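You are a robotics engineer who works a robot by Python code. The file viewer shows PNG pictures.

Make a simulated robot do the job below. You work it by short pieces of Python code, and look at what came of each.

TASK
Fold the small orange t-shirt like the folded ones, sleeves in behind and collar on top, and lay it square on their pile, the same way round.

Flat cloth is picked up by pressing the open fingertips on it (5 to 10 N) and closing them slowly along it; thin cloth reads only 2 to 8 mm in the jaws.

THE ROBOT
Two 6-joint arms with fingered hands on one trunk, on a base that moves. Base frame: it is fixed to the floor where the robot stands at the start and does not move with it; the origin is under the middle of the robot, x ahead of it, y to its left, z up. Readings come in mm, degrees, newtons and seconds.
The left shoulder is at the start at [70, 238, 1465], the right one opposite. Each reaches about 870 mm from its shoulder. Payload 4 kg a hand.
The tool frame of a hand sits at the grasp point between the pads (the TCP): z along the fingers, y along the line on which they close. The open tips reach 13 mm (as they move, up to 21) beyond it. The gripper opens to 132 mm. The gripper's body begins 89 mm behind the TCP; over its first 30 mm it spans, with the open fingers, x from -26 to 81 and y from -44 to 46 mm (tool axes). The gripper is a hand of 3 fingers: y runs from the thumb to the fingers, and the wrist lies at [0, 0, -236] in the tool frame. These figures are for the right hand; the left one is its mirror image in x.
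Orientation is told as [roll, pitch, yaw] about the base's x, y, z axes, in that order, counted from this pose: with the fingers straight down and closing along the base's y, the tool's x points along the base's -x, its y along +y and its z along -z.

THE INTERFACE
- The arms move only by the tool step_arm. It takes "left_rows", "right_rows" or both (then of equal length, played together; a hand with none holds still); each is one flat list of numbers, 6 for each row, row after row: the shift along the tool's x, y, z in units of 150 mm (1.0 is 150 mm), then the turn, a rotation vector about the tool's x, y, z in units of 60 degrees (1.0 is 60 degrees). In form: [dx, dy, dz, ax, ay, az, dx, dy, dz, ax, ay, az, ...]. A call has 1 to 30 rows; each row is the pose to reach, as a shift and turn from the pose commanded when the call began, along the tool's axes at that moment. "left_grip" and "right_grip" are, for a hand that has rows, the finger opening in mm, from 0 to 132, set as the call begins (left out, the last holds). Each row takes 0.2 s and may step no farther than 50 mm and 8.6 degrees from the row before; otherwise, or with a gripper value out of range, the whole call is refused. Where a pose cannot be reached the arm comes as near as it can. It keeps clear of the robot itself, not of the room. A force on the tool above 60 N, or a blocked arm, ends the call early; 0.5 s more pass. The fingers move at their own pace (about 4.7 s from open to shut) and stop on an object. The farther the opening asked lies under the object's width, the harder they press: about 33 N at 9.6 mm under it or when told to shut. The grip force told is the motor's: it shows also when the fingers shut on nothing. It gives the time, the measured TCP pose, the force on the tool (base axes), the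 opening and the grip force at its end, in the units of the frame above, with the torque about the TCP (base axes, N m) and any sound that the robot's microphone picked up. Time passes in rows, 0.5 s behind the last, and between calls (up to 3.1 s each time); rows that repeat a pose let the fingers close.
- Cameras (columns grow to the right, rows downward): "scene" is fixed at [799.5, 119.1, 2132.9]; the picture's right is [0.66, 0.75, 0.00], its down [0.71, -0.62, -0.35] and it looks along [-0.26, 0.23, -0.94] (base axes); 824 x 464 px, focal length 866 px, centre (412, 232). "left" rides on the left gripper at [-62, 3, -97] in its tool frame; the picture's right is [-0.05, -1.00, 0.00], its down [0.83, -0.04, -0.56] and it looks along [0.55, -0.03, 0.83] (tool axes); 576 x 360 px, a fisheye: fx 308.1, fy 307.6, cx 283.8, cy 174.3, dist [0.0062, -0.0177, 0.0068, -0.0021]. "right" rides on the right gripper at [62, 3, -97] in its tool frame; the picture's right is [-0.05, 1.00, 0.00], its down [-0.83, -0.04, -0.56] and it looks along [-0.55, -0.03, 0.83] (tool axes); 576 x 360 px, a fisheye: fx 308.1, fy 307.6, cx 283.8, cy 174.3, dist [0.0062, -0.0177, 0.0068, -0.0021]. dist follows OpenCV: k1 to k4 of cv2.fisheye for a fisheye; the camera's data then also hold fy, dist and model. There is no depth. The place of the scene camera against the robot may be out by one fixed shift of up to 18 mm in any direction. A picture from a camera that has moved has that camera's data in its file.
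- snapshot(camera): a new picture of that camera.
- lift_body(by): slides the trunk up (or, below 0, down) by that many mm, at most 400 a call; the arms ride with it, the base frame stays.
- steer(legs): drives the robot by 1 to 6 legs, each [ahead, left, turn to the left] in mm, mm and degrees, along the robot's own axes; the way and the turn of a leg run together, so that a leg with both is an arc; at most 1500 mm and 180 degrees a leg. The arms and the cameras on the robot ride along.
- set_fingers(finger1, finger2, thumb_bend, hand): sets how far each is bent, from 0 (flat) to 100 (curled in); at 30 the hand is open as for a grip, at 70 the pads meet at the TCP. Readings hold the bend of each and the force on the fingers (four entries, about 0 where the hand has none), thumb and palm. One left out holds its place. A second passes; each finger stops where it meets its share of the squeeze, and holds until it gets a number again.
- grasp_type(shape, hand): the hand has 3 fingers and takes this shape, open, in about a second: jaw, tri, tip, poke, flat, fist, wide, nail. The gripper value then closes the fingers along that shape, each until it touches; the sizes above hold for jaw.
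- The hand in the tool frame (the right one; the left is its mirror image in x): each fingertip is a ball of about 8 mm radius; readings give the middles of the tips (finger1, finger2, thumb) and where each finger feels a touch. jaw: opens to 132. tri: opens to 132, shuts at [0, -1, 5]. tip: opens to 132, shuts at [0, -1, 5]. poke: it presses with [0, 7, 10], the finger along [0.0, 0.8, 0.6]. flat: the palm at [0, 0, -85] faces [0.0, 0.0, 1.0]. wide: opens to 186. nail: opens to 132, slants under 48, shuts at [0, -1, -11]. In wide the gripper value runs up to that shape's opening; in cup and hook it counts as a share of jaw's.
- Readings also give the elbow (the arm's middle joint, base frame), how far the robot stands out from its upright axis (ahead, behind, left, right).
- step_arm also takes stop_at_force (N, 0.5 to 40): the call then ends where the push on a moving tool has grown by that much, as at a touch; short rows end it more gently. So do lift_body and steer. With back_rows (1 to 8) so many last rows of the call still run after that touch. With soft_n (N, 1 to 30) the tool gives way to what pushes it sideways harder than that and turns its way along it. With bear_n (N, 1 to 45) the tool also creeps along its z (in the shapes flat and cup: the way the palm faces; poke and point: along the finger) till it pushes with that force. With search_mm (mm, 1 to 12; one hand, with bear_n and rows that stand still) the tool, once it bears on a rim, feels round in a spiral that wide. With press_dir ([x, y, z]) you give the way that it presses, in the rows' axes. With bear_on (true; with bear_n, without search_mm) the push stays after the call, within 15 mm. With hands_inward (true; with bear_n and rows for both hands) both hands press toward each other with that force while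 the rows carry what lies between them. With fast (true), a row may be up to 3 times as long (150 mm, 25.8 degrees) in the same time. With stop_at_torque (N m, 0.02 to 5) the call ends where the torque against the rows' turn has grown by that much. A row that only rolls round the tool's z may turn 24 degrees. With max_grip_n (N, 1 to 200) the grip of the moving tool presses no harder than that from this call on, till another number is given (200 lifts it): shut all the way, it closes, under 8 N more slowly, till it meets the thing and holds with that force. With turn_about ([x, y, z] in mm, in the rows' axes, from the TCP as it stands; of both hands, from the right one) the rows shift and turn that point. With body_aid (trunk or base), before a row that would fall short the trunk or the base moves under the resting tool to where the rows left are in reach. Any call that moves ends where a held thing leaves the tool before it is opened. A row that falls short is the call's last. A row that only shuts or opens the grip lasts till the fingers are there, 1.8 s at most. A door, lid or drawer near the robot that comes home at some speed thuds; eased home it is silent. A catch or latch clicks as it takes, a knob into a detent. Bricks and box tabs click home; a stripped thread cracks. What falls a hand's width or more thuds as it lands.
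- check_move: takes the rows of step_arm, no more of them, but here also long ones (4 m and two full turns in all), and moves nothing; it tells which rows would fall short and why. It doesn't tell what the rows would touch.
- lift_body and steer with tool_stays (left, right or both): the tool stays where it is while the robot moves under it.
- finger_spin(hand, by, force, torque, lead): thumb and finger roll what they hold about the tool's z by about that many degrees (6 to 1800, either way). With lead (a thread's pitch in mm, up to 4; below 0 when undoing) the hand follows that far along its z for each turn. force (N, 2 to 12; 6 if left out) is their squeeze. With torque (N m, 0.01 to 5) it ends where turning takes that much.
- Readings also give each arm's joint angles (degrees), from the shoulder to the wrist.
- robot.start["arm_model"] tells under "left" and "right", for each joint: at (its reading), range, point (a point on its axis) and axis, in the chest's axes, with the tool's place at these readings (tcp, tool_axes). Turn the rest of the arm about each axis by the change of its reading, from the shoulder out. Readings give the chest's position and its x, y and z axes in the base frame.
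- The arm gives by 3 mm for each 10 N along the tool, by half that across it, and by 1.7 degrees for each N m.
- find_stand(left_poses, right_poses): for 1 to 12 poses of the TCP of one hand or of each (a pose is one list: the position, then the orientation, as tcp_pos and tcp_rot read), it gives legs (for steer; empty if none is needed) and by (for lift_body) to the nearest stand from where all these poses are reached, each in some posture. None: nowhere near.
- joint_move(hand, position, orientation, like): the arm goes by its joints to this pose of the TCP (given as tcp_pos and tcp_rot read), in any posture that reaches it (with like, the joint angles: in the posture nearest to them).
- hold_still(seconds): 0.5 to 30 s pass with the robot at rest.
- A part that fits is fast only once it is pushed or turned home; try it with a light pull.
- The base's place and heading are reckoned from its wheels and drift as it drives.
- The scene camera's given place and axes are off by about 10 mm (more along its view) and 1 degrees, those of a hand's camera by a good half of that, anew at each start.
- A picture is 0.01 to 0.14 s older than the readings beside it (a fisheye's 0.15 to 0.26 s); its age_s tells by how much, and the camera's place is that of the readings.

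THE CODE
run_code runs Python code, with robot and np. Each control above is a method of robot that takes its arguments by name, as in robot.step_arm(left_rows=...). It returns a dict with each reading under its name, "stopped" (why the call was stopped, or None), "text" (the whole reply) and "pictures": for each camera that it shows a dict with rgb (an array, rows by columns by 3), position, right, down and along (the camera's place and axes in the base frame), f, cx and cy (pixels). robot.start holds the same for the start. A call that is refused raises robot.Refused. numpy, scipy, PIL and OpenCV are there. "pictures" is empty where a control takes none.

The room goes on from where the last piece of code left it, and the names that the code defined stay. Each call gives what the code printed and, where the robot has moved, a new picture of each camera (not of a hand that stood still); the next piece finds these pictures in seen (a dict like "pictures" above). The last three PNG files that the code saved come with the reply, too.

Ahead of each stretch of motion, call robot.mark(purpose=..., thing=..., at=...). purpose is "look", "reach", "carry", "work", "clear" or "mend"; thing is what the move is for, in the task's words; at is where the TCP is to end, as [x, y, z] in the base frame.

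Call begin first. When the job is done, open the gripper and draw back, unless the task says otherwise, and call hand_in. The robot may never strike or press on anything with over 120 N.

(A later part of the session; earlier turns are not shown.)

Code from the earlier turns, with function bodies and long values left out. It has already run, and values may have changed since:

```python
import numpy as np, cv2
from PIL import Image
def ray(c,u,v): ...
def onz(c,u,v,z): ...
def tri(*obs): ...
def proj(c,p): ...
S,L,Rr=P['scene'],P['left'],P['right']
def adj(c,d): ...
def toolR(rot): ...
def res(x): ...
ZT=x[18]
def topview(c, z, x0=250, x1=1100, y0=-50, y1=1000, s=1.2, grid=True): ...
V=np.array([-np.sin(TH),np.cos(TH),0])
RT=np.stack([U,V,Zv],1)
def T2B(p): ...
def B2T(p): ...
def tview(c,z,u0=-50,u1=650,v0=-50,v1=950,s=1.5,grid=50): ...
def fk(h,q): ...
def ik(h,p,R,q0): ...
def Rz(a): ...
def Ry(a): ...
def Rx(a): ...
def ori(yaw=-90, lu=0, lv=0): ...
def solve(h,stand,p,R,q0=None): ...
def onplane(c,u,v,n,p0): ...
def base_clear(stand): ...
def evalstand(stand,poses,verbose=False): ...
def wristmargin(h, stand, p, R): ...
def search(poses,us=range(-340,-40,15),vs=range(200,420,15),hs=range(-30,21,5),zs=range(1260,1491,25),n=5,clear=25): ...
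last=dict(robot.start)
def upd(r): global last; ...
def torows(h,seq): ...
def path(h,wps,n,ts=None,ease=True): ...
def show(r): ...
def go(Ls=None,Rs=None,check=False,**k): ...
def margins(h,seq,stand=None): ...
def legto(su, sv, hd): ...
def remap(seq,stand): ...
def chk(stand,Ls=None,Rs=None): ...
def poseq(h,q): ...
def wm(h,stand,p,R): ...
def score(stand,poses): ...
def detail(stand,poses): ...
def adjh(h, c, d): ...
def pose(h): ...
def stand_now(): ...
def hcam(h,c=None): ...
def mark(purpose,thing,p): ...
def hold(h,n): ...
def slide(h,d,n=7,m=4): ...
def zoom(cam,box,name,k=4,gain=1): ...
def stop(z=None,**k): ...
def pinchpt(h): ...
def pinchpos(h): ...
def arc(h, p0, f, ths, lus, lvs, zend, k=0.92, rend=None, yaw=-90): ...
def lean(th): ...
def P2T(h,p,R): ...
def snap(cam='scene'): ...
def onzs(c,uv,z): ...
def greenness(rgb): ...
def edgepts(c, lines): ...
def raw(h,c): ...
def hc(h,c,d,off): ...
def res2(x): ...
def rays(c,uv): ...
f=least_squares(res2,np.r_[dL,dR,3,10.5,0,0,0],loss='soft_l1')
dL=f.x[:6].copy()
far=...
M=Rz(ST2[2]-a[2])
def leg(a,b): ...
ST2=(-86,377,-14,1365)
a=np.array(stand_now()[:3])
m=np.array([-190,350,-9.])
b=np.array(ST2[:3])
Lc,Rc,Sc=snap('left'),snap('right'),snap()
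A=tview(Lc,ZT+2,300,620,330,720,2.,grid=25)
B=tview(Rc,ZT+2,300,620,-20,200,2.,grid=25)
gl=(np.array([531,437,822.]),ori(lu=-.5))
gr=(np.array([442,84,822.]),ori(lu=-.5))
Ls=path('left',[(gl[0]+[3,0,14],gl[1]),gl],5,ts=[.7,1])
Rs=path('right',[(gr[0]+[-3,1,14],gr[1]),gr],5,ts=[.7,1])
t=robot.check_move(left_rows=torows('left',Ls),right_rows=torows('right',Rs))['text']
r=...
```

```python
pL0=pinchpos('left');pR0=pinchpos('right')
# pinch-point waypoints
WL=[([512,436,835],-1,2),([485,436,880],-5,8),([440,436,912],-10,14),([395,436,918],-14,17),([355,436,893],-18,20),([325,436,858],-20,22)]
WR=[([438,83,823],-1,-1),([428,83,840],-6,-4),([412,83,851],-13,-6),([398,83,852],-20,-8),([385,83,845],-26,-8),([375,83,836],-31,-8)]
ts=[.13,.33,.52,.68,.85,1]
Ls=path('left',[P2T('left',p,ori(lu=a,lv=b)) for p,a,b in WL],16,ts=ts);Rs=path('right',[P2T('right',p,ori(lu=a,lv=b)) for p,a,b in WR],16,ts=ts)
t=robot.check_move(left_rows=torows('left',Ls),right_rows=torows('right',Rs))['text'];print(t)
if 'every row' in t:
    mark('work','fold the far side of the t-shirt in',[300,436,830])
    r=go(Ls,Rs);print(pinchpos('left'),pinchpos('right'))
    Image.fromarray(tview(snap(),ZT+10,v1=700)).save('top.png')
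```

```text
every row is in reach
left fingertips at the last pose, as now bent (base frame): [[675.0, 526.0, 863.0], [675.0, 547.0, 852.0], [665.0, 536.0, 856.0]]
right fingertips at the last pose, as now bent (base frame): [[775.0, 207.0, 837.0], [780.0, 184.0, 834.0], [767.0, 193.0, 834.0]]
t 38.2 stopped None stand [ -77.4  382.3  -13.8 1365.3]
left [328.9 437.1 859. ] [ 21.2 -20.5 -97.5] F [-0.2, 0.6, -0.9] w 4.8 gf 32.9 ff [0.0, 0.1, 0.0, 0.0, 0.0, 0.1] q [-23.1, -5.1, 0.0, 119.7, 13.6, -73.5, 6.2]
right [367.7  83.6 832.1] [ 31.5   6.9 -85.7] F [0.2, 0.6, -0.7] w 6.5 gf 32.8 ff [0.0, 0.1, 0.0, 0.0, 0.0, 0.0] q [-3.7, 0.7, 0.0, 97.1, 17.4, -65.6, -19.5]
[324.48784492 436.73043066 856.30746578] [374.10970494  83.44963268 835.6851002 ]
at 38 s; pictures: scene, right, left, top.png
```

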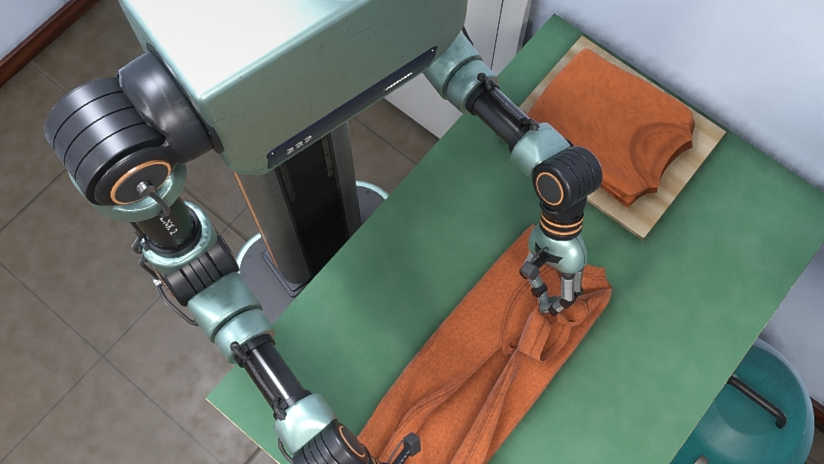

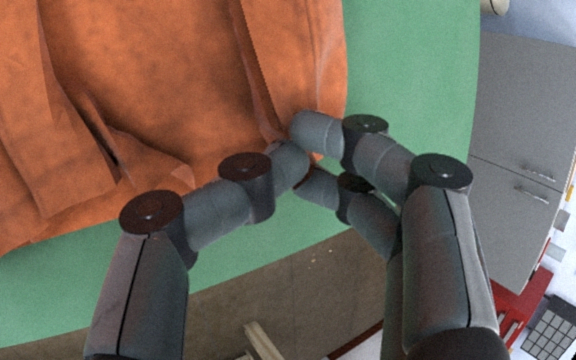

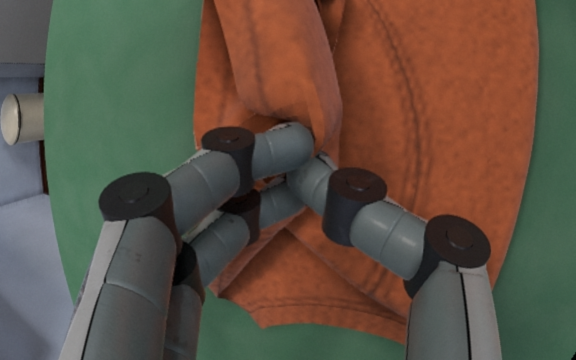

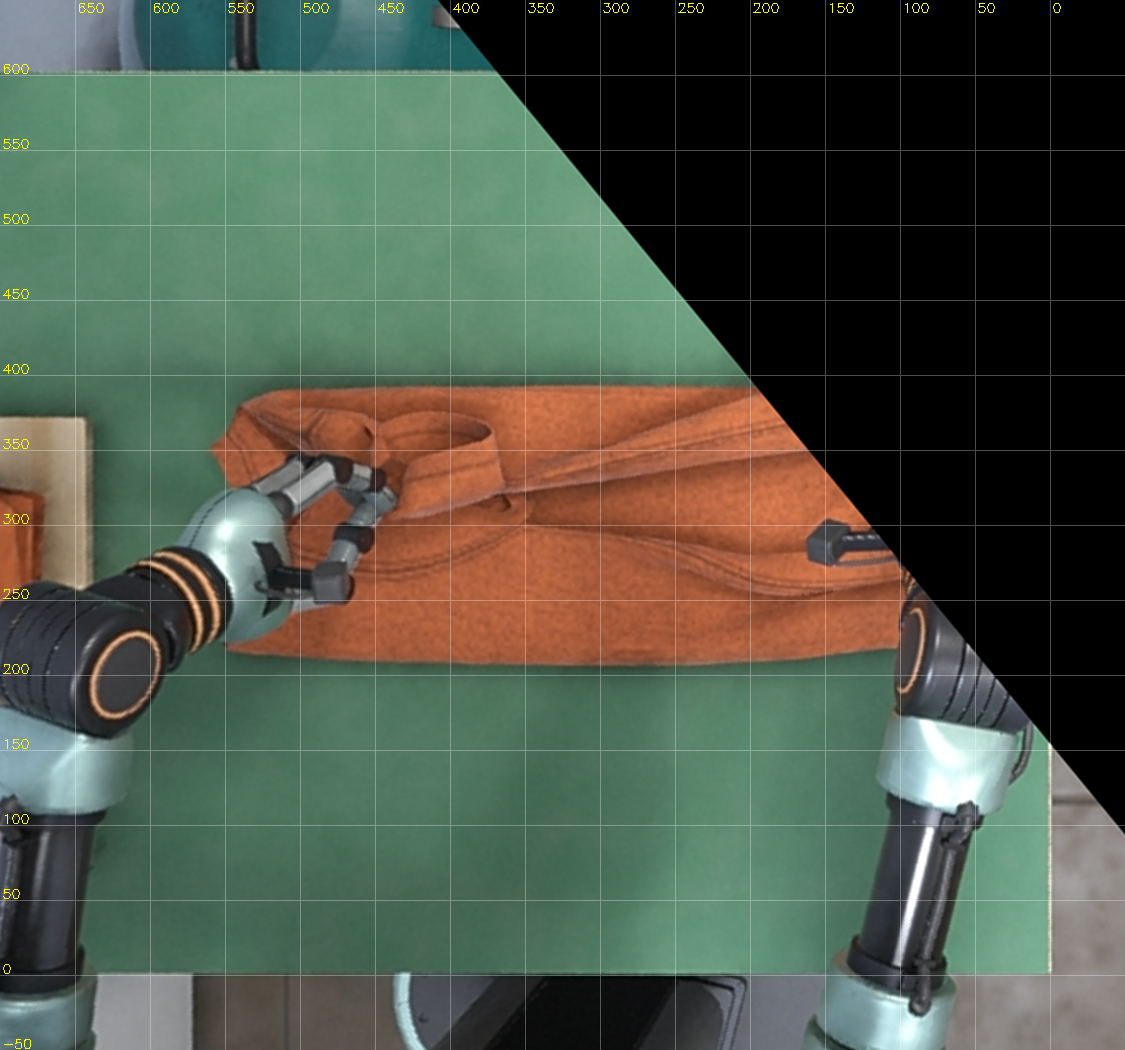

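```python
Ls=path('left',[P2T('left',[314,436,843],ori(lu=-22,lv=20)),P2T('left',[309,436,831],ori(lu=-22,lv=18))],4)
Rs=path('right',[P2T('right',[366,83,829],ori(lu=-31,lv=-6)),P2T('right',[362,83,823],ori(lu=-30,lv=-5))],4)
print([round(wm('left',stand_now(),*x)[0],1) for x in Ls])
r=go(Ls,Rs);print(pinchpos('left'),pinchpos('right'))
Image.fromarray(tview(snap(),ZT+10,v1=700)).save('top.png')
L0=adj(L,dL)
for vv in(840,860,900):print(vv,[B2T(onplane(L0,u,v,V,T2B([0,vv,0]))).round() for u,v in[(20,298),(1,285),(15,260)]])
```

```text
[np.float64(3.4), np.float64(-0.1), np.float64(-3.3), np.float64(-5.3)]
t 40.2 stopped None stand [ -77.4  382.3  -13.8 1365.3]
left [316.2 436.2 841.4] [ 23.3 -17.9 -97.7] F [-0.3, 0.9, -1.1] w 4.8 gf 33.0 ff [0.0, 0.0, 0.0, 0.0, 0.0, 0.0] q [-26.7, -9.2, 0.0, 118.6, 8.7, -67.5, 2.5]
right [355.6  82.9 819.4] [ 29.8   4.3 -87.3] F [0.2, 0.4, -0.5] w 6.5 gf 32.8 ff [0.0, 0.0, 0.1, 0.1, 0.0, 0.1] q [-5.3, -1.1, 0.0, 97.3, 12.1, -64.7, -18.5]
[311.82475677 435.90610739 838.51777636] [362.05937474  82.76108381 822.82039383]
840 [array([-180.,  840., 1034.]), array([-141.,  840., 1043.]), array([-139.,  840.,  997.])]
860 [array([-194.,  860., 1026.]), array([-152.,  860., 1036.]), array([-150.,  860.,  988.])]
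900 [array([-221.,  900., 1011.]), array([-175.,  900., 1023.]), array([-173.,  900.,  970.])]
at 40 s; pictures: scene, right, left, top.png
```

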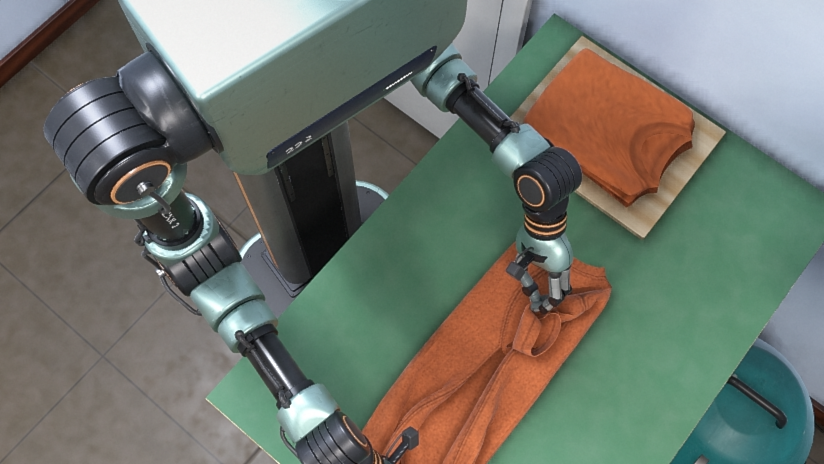

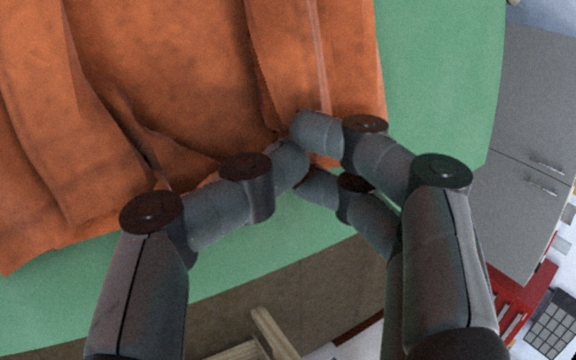

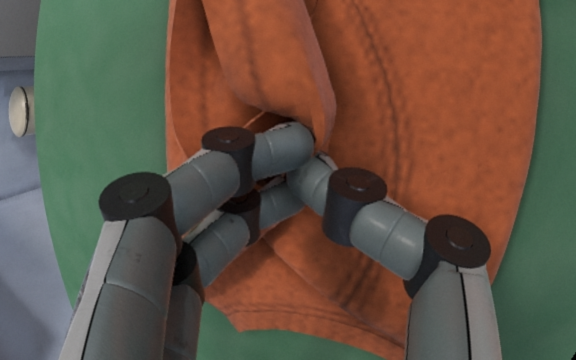

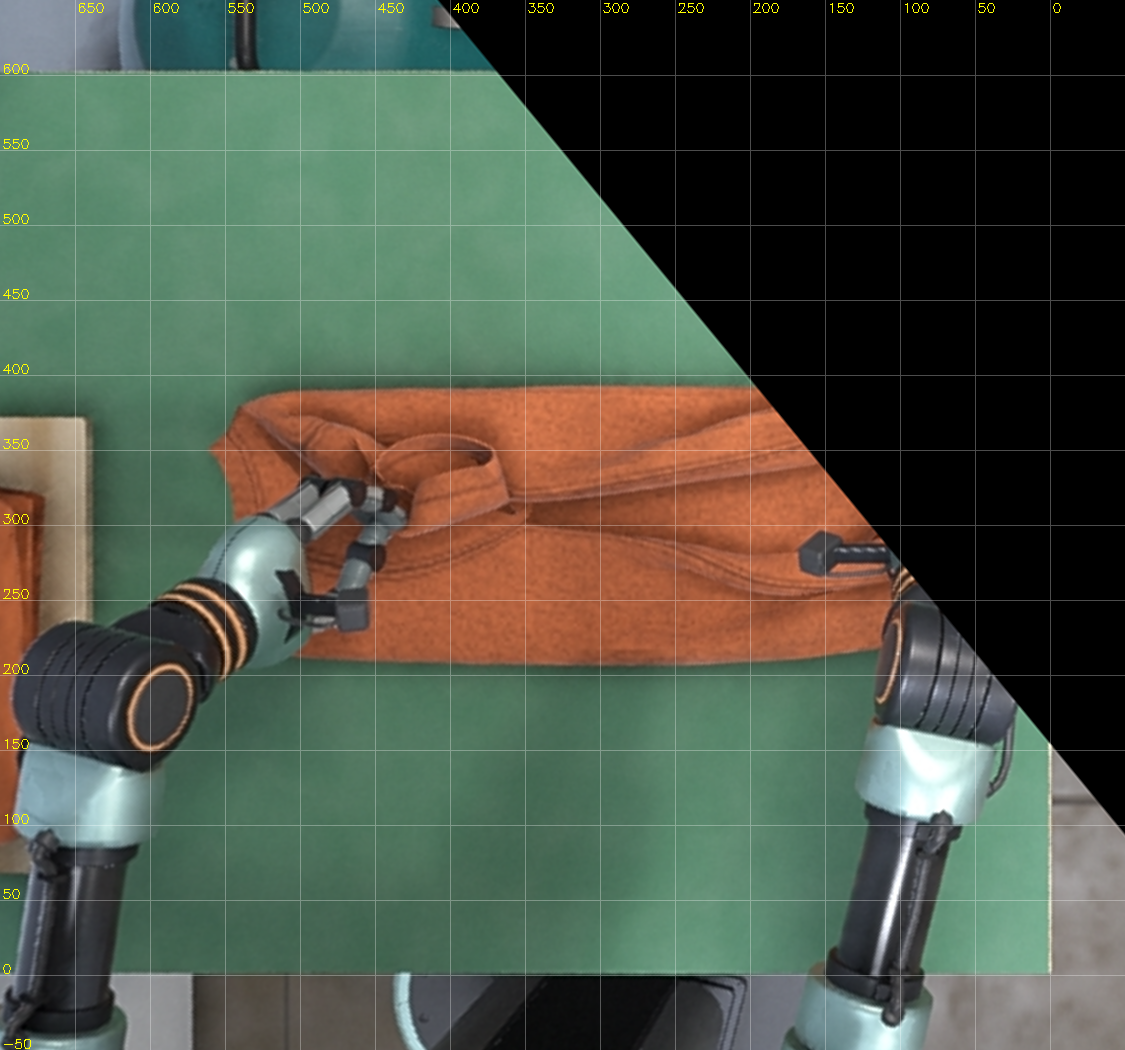

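```python
zoom('scene',(470,230,640,400),'s.png',6);zoom('left',(130,0,430,360),'l.png',3,1.5)
```

```text
at 40 s; pictures: s.png, l.png
```

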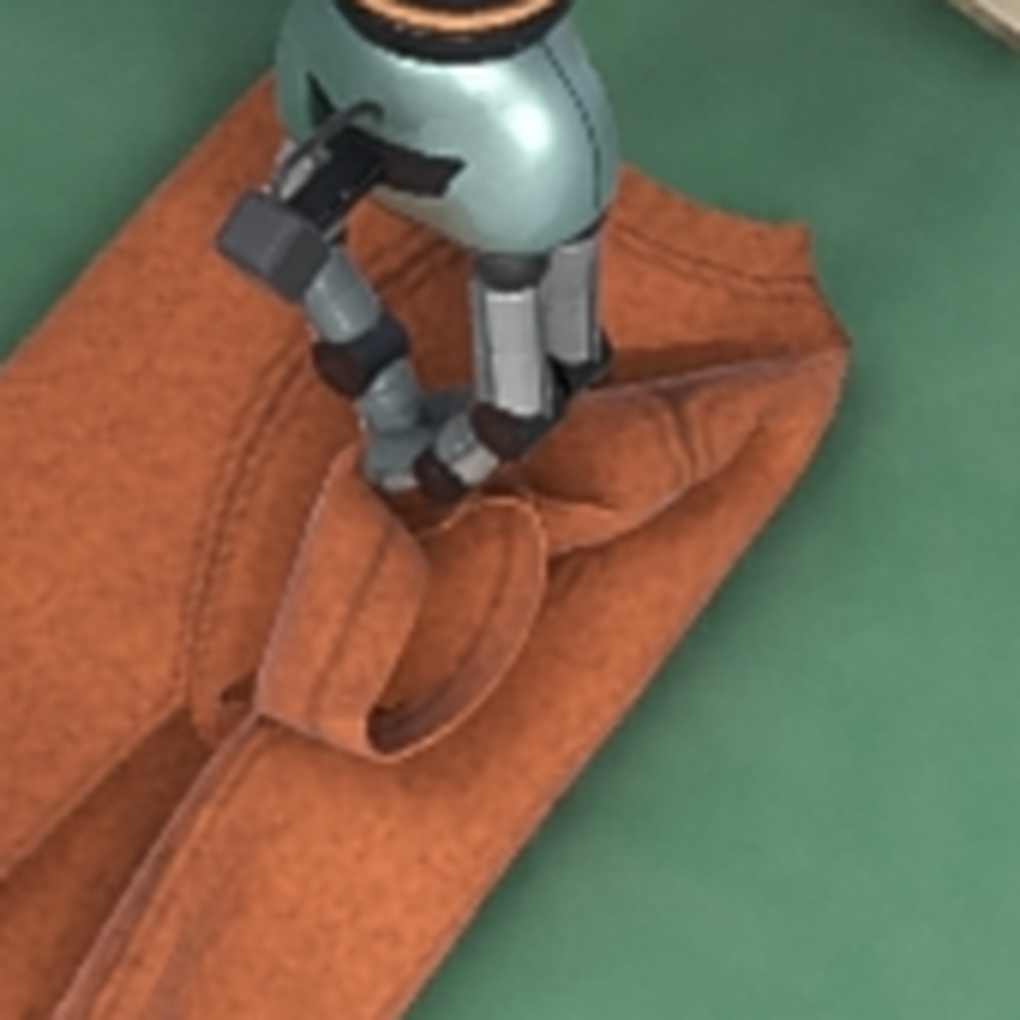

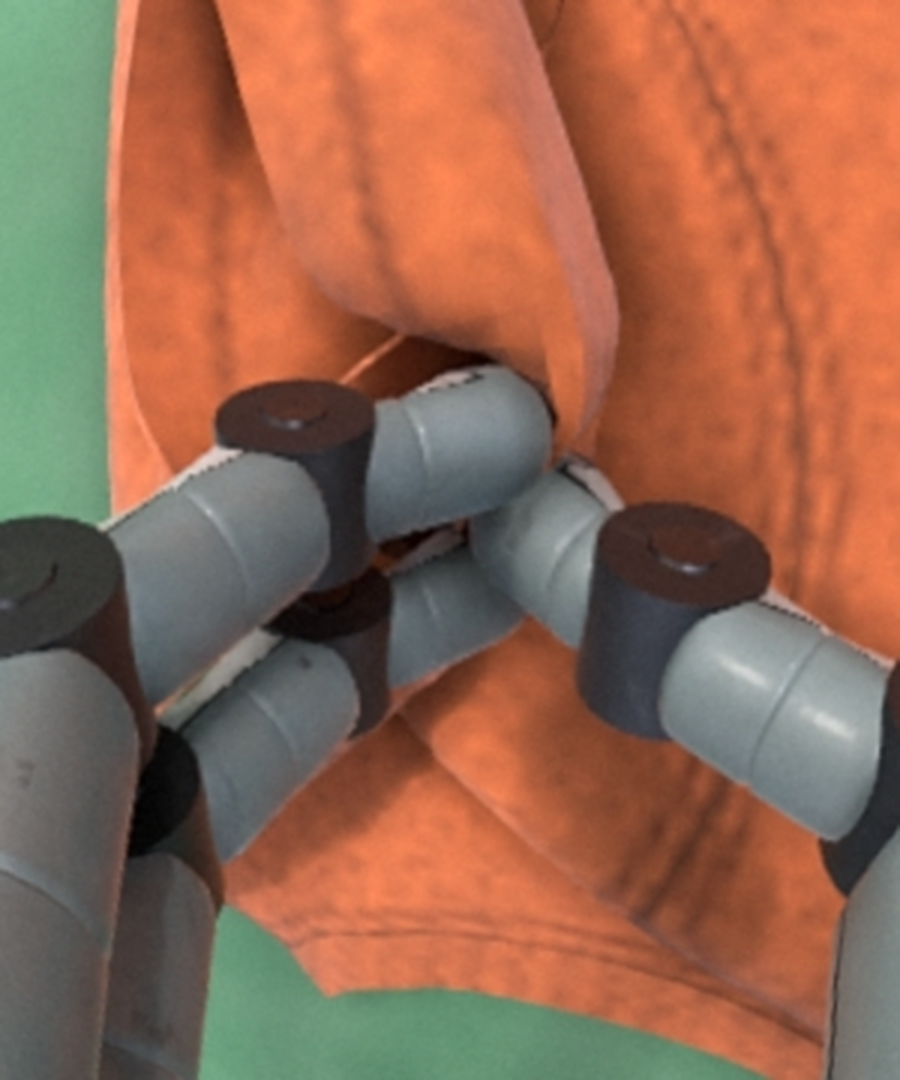

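```python
Ls=path('left',[P2T('left',[296,436,842],ori(lu=-16,lv=24)),P2T('left',[280,436,836],ori(lu=-10,lv=26))],6)
print([round(wm('left',stand_now(),*x)[0],1) for x in Ls])
t=robot.check_move(left_rows=torows('left',Ls))['text'];print(t)
if 'every row' in t:
    mark('work','lay the far sleeve flat on the back',Ls[-1][0])
    r=go(Ls);print(pinchpos('left'))
    Image.fromarray(tview(snap(),ZT+10,150,450,50,620,2.2)).save('top.png')
```

```text
[np.float64(0.5), np.float64(4.6), np.float64(9.1), np.float64(11.3), np.float64(13.1), np.float64(14.4)]
every row is in reach
left fingertips at the last pose, as now bent (base frame): [[630.0, 519.0, 842.0], [629.0, 539.0, 828.0], [622.0, 529.0, 836.0]]
t 45.5 stopped None stand [ -77.4  382.3  -13.8 1365.3]
left [284.6 436.3 837.5] [ 10.9 -25.7 -94.8] F [-0.4, 0.8, -0.5] w 4.6 gf 33.1 ff [0.0, 0.1, 0.1, 0.1, 0.0, 0.0] q [-24.7, -0.9, 0.0, 117.5, 22.8, -77.9, 9.3]
right [355.7  83.  819.4] [ 29.8   4.3 -87.3] F [0.1, 0.6, -0.6] w 6.5 gf 33.3 ff [0.0, 0.0, 0.1, 0.1, 0.0, 0.0] q [-5.3, -1.1, 0.0, 97.3, 12.1, -64.7, -18.5]
[279.73226492 436.34038328 835.70163007]
at 46 s; pictures: scene, left, top.png
```

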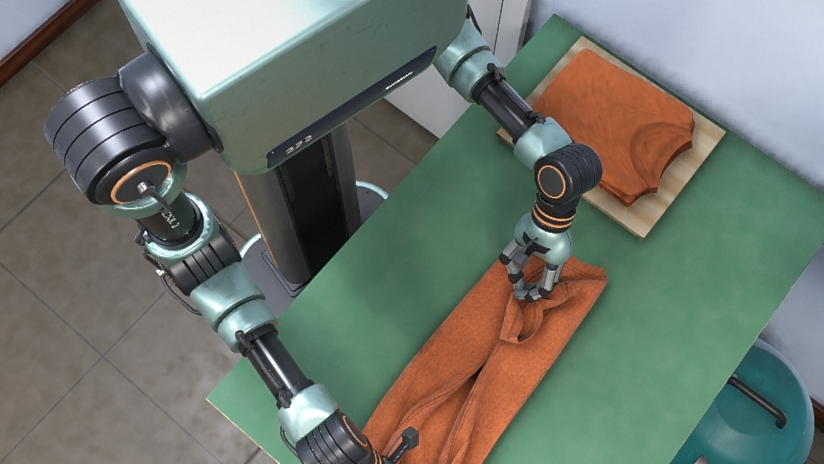

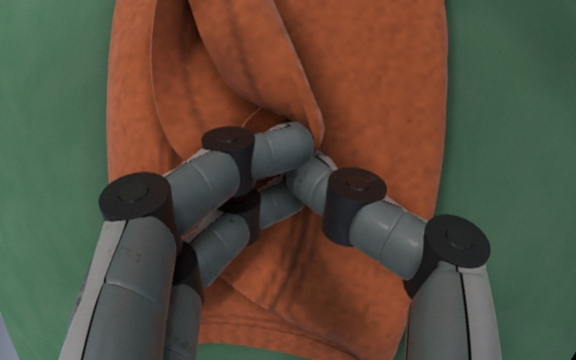

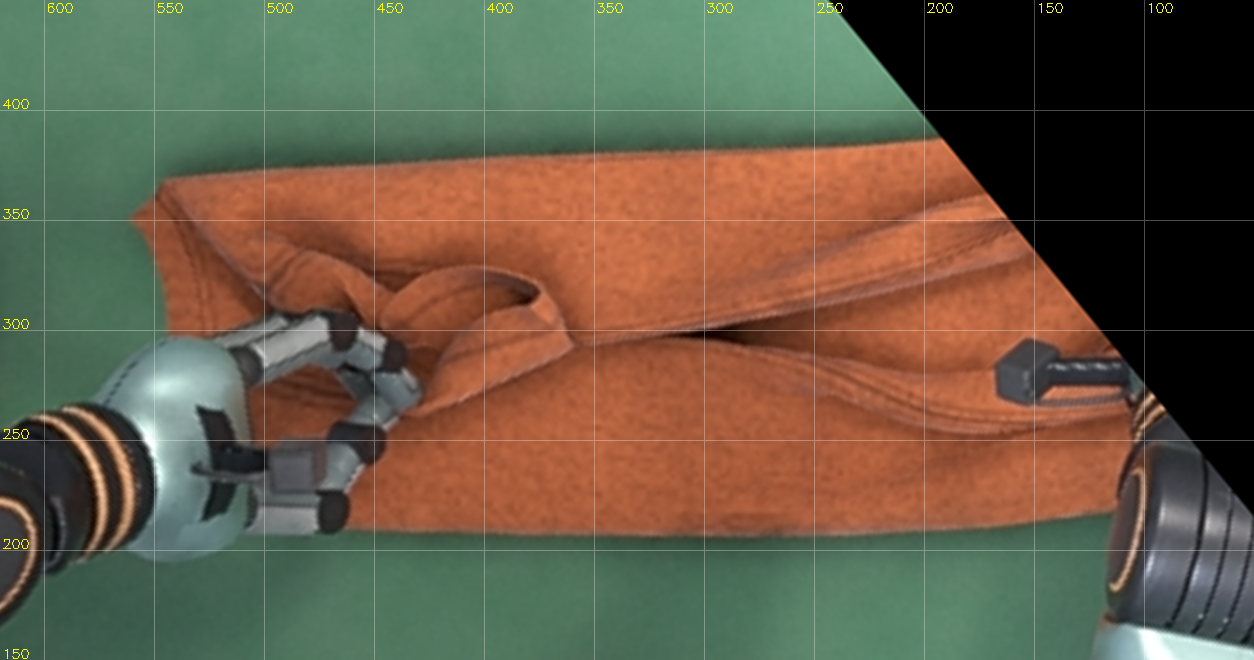

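```python
WL=[([305,436,868],-12,24),([350,436,900],-12,20),([400,436,908],-10,15),([432,436,900],-8,13)]
Ls=path('left',[P2T('left',p,ori(lu=a,lv=b)) for p,a,b in WL],10)
print([round(wm('left',stand_now(),*x)[0],1) for x in Ls])
t=robot.check_move(left_rows=torows('left',Ls))['text'];print(t)
if 'every row' in t:
    mark('mend','far side crease of the t-shirt, drawn in too far',[315,436,836])
    r=go(Ls);print(pinchpos('left'))
    Image.fromarray(tview(snap(),ZT+10,150,480,50,620,2.2)).save('top.png')
```

```text
[np.float64(13.7), np.float64(12.5), np.float64(11.3), np.float64(10.0), np.float64(9.2), np.float64(8.5), np.float64(8.2), np.float64(8.5), np.float64(9.7), np.float64(10.5)]
every row is in reach
left fingertips at the last pose, as now bent (base frame): [[782.0, 540.0, 904.0], [779.0, 563.0, 895.0], [772.0, 551.0, 900.0]]
t 48.9 stopped None stand [ -77.4  382.3  -13.8 1365.3]
left [437.5 435.6 901.6] [  8.2 -12.6 -91.9] F [-0.4, 0.1, -0.7] w 4.4 gf 33.5 ff [0.0, 0.0, 0.0, 0.0, 0.1, 0.0] q [6.7, -3.3, 0.0, 103.3, 7.3, -99.0, 15.0]
right [355.9  83.3 819.4] [ 29.8   4.3 -87.3] F [0.2, 0.6, -0.2] w 6.5 gf 33.0 ff [0.0, 0.0, 0.0, 0.0, 0.0, 0.1] q [-5.4, -1.2, 0.0, 97.4, 12.0, -64.7, -18.5]
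[432.22060396 435.55179709 899.57642082]
at 49 s; pictures: scene, left, top.png
```

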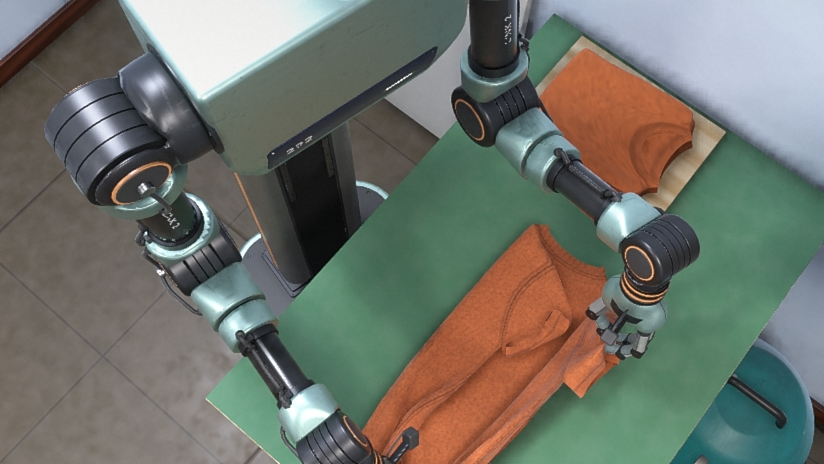

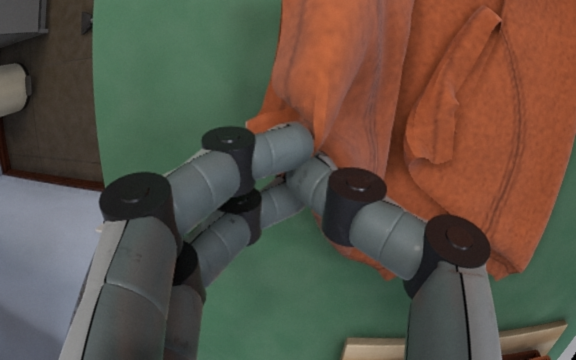

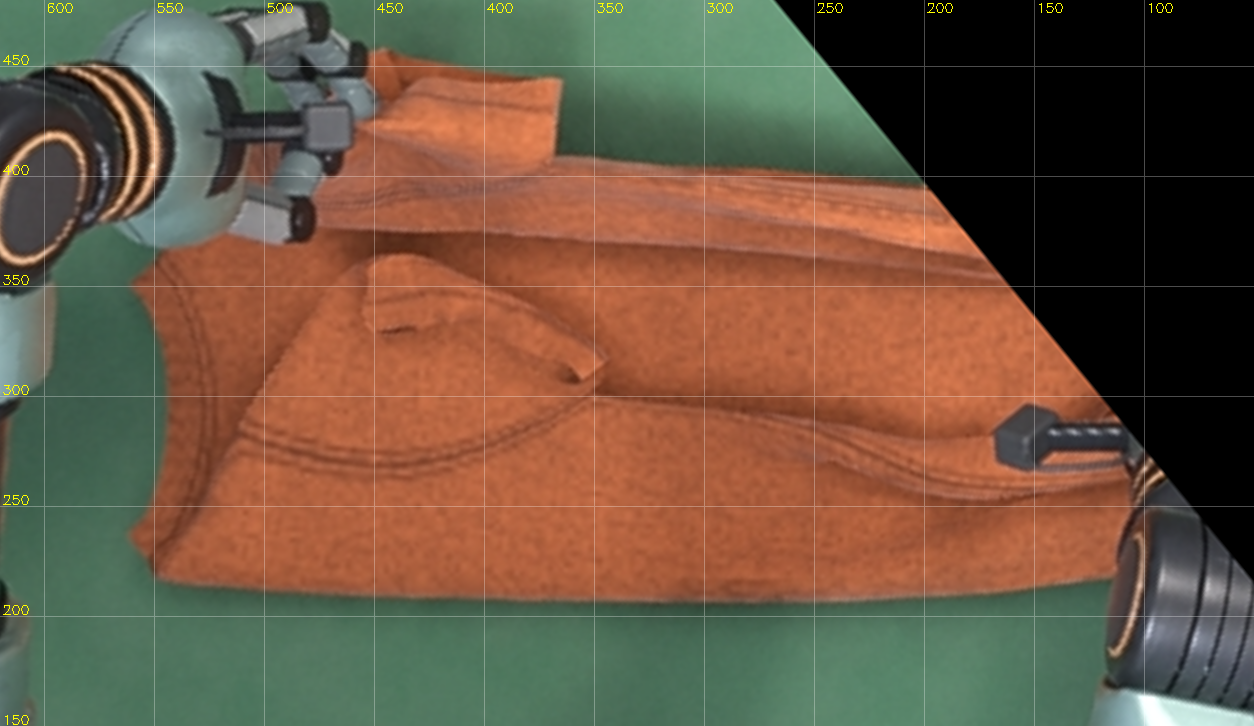

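```python
WL=[([465,436,895],-5,10),([494,436,858],-3,6),([478,436,880],-5,9),([442,436,910],-10,14),([397,436,918],-14,17),([358,436,895],-16,21),([330,436,862],-16,24),([321,436,840],-15,25)]
Ls=path('left',[P2T('left',p,ori(lu=a,lv=b)) for p,a,b in WL],24,ts=[.1,.24,.35,.48,.6,.73,.87,1])
print([round(float(wm('left',stand_now(),*x)[0]),1) for x in Ls])
t=robot.check_move(left_rows=torows('left',Ls))['text'];print(t)
if 'every row' in t:
    r=go(Ls);print(pinchpos('left'))
    Image.fromarray(tview(snap(),ZT+10,150,480,50,620,2.2)).save('top.png')
```

```text
[10.7, 11.2, 11.6, 12.0, 13.0, 13.7, 13.7, 13.4, 12.7, 12.3, 12.4, 12.0, 10.5, 9.0, 9.3, 10.1, 11.0, 11.8, 12.9, 14.0, 14.3, 14.7, 15.1, 15.6]
every row is in reach
left fingertips at the last pose, as now bent (base frame): [[671.0, 524.0, 846.0], [670.0, 545.0, 833.0], [662.0, 535.0, 840.0]]
t 54.2 stopped None stand [ -77.4  382.3  -13.8 1365.3]
left [325.9 436.  842.1] [ 16.6 -23.8 -96.7] F [-0.6, 1.0, -0.6] w 4.2 gf 32.8 ff [0.1, 0.1, 0.1, 0.1, 0.0, 0.0] q [-20.7, -0.9, 0.0, 115.2, 20.4, -74.8, 8.4]
right [356.1  83.2 819.2] [ 29.8   4.3 -87.3] F [0.4, 0.5, -0.2] w 6.5 gf 32.5 ff [0.1, 0.0, 0.0, 0.0, 0.1, 0.1] q [-5.3, -1.2, 0.0, 97.2, 12.0, -64.7, -18.5]
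[320.90732845 435.65982998 839.47252481]
at 54 s; pictures: scene, left, top.png
```

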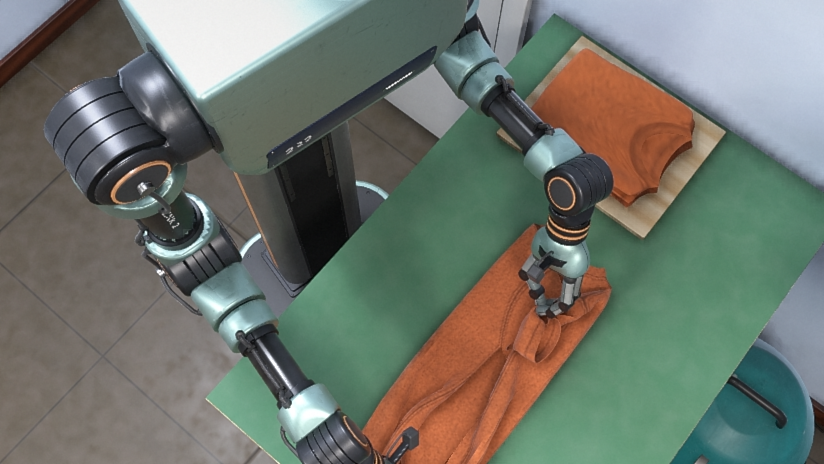

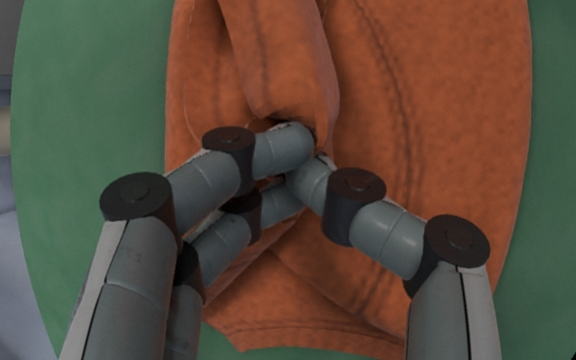

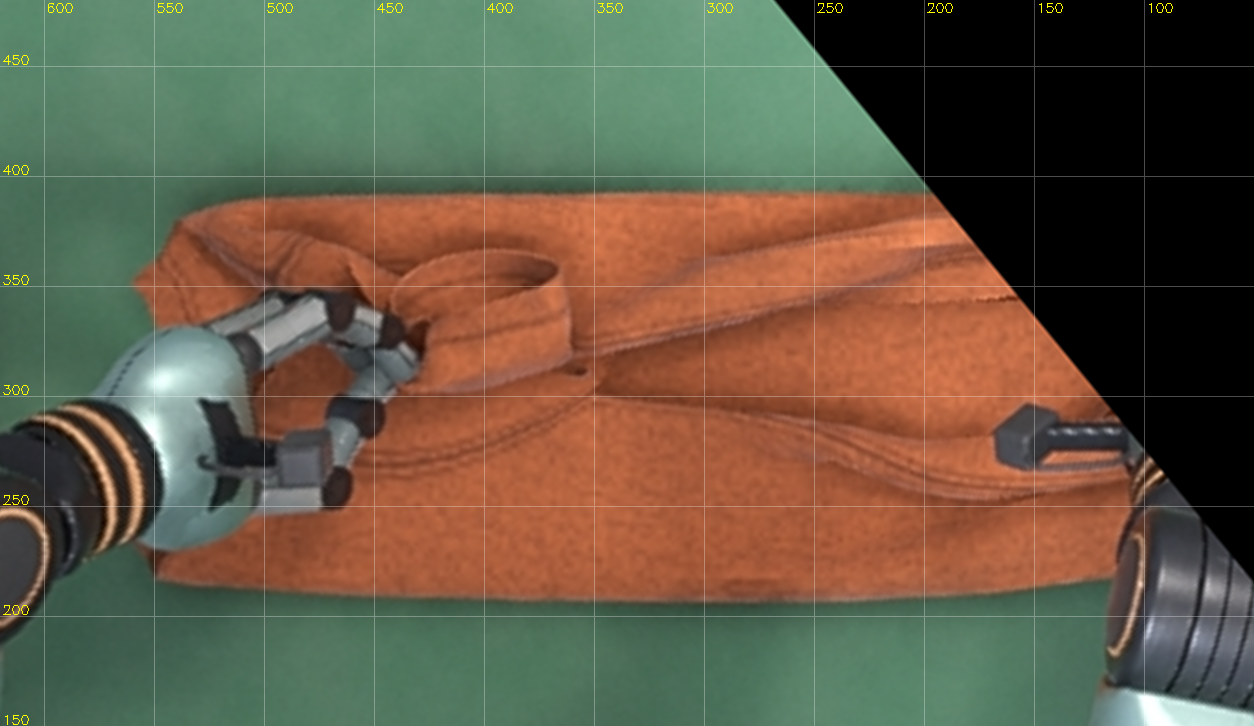

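```python
pl,Rl=pose('left');pr,Rr_=pose('right')
Ls=path('left',[(pl+[-1,0,2],Rl),(pl+[-5,2,14],ori(lu=-14,lv=24)),(pl+[0,10,75],ori(lu=-8,lv=20))],11,ts=[.25,.5,1],ease=False)
Rs=path('right',[(pr+[-2,0,6],Rr_),(pr+[-8,0,22],ori(lu=-26,lv=-5)),(pr+[-20,0,90],ori(lu=-10,lv=-6))],11,ts=[.25,.5,1],ease=False)
t=robot.check_move(left_rows=torows('left',Ls),right_rows=torows('right',Rs))['text'];print(t)
if 'every row' in t:
    mark('clear','far side of the t-shirt',Ls[-1][0])
    r=go(Ls,Rs,left_grip=40,right_grip=40)
    Lc,Rc,Sc=snap('left'),snap('right'),snap();V3={'left':Lc,'right':Rc,'scene':Sc}
    Image.fromarray(tview(Sc,ZT+10,150,480,50,620,2.2)).save('top.png')
    A=tview(Lc,ZT+10,150,450,300,620,2.4,grid=25);B=tview(Rc,ZT+6,150,450,0,200,2.4,grid=25)
    Image.fromarray(np.hstack([np.clip(A*1.3,0,255).astype(np.uint8),B])).save('top2.png')
```

```text
every row is in reach
left fingertips at the last pose, as now bent (base frame): [[670.0, 535.0, 920.0], [667.0, 556.0, 909.0], [661.0, 545.0, 916.0]]
right fingertips at the last pose, as now bent (base frame): [[744.0, 202.0, 909.0], [747.0, 178.0, 908.0], [736.0, 189.0, 911.0]]
t 57.2 stopped None stand [ -77.4  382.3  -13.8 1365.3]
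left [326.5 446.8 917.2] [  8.3 -20.2 -92.9] F [-0.5, 0.9, -0.4] w 40.6 gf 0.1 ff [0.1, 0.0, 0.0, 0.1, 0.0, 0.1] q [-13.6, -0.9, 0.0, 125.6, 17.3, -99.0, 17.0]
right [335.7  83.3 909.4] [ 10.2   5.9 -89.2] F [0.4, 0.2, -0.3] w 41.0 gf 0.0 ff [0.1, 0.0, 0.0, 0.1, 0.0, 0.0] q [6.5, -3.4, 0.0, 105.6, 5.0, -103.5, -12.7]
at 57 s; pictures: scene, right, left, top.png, top2.png
```

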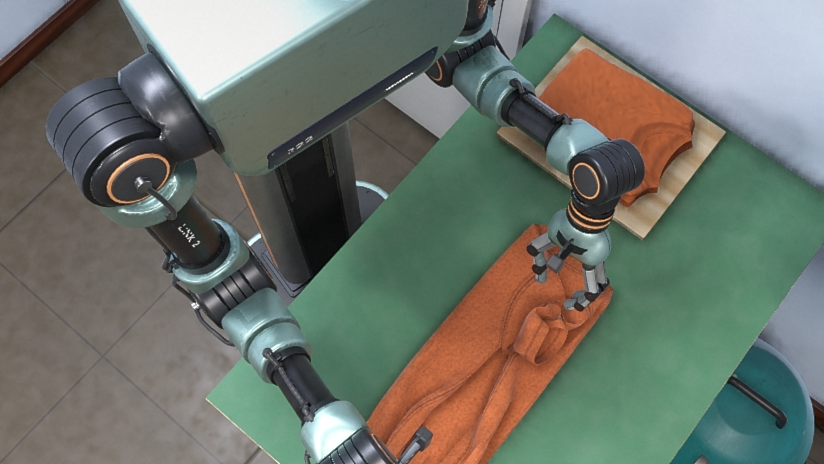

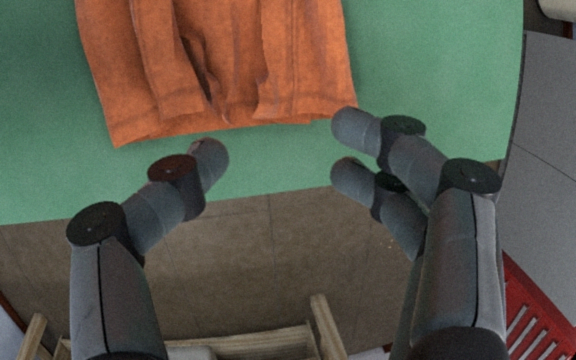

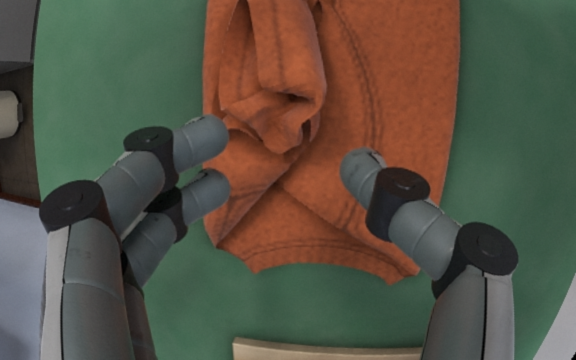

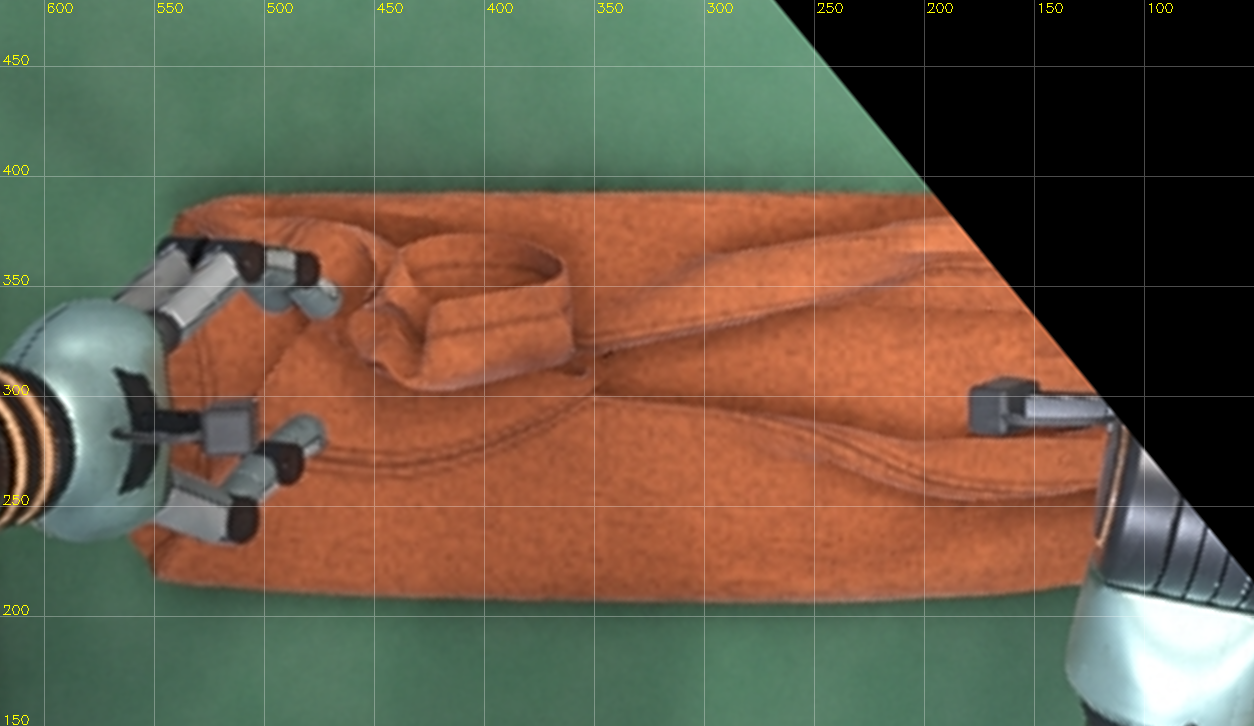

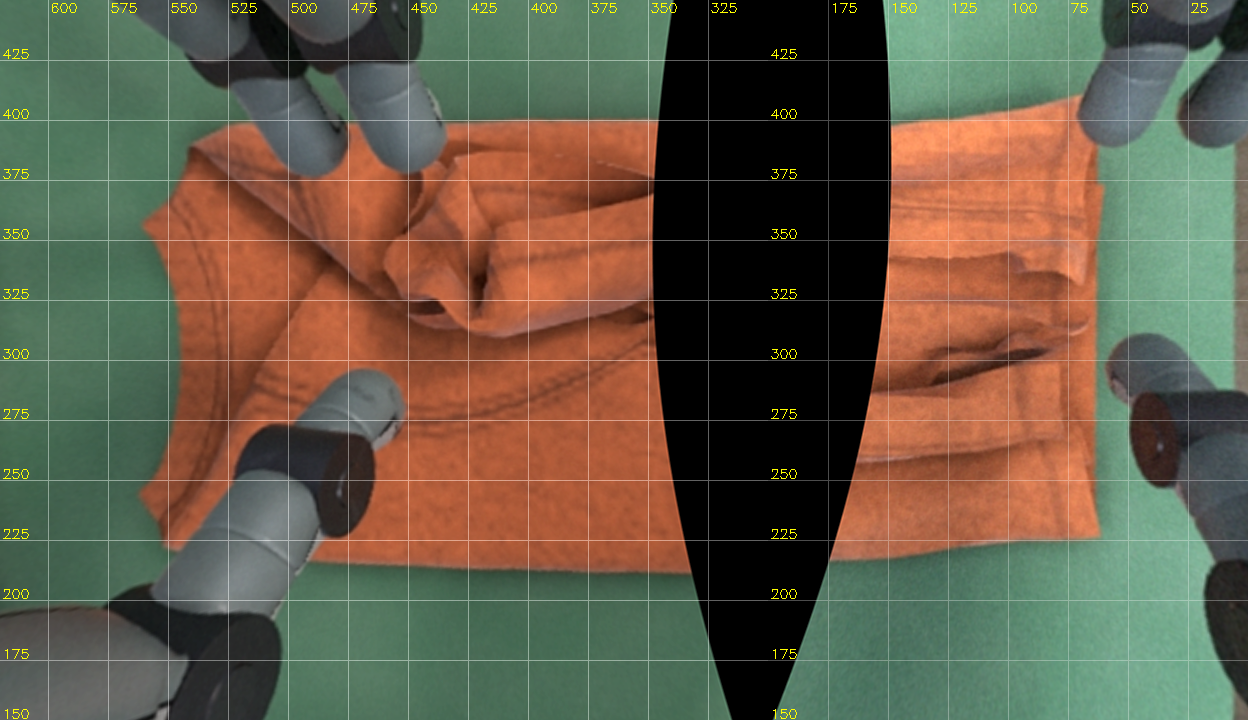

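```python
def zoomc(c,box,name,k=4,gain=1):
    x0,y0,x1,y1=box;im=np.clip(c['rgb'][y0:y1,x0:x1].astype(float)*gain,0,255).astype(np.uint8)
    Image.fromarray(im).resize(((x1-x0)*k,(y1-y0)*k),Image.LANCZOS).save(name)
zoomc(Sc,(490,270,620,390),'s.png',8,1.15);zoomc(Lc,(180,0,400,280),'l.png',4,1.5)
def sweep(c1,c2,box,zs,s=1.0,win=13):
    best=None;cost=[]
    for z in zs:
        a=tview(c1,z,*box,s,0).astype(np.float32)[...,0];b=tview(c2,z,*box,s,0).astype(np.float32)[...,0]
        a=cv2.GaussianBlur(a,(0,0),1.2);b=cv2.GaussianBlur(b,(0,0),1.2)
        B=lambda x:cv2.GaussianBlur(x,(0,0),win/2.5)
        a=a-B(a);b=b-B(b);cost.append(B(a*b)/np.sqrt(B(a*a)*B(b*b)+1e-3))
    cost=np.array(cost);return np.array(zs)[cost.argmax(0)],cost.max(0)
Lc2=dict(Lc);Lc2['position']=Lc['position']-RT@np.array([5,0,0])
Hm,C=sweep(Sc,Lc2,(200,400,350,570),np.arange(800,860,1.5))
print('v:',list(range(560,350,-15)))
for uu in range(390,205,-15):print(uu,[int(Hm[400-uu,570-vv]-801) if C[400-uu,570-vv]>.7 else None for vv in range(560,350,-15)])
```

```text
v: [560, 545, 530, 515, 500, 485, 470, 455, 440, 425, 410, 395, 380, 365]
390 [None, 15, 18, 20, None, 54, 57, None, None, 17, 15, 17, 17, 17]
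375 [18, None, None, None, None, None, None, None, None, None, None, None, 23, None]
360 [18, None, None, None, None, None, None, None, 36, 42, 35, None, None, None]
345 [None, None, None, None, None, None, None, None, None, 44, None, 48, 50, None]
330 [None, None, None, None, 18, None, None, 30, None, 39, 44, 53, 45, 32]
315 [None, None, None, 24, None, 5, 23, 32, 47, 44, 44, 11, None, 18]
300 [None, None, None, None, None, None, None, None, None, 48, 0, 3, 6, 5]
285 [None, None, None, None, None, None, None, None, 2, 3, 3, 5, 5, 6]
270 [-1, None, None, 26, 57, None, None, None, 2, 2, 3, 5, 6, 6]
255 [None, None, None, None, None, None, None, None, 3, 3, 5, 6, 8, 8]
240 [None, None, None, None, None, None, None, None, 8, 6, 8, 9, 11, 12]
225 [9, None, None, None, None, None, None, 12, 11, 12, 12, 14, 14, 15]
210 [9, None, None, None, None, 11, 9, 9, 9, 11, 11, 11, 11, 12]
at 57 s; pictures: s.png, l.png
```

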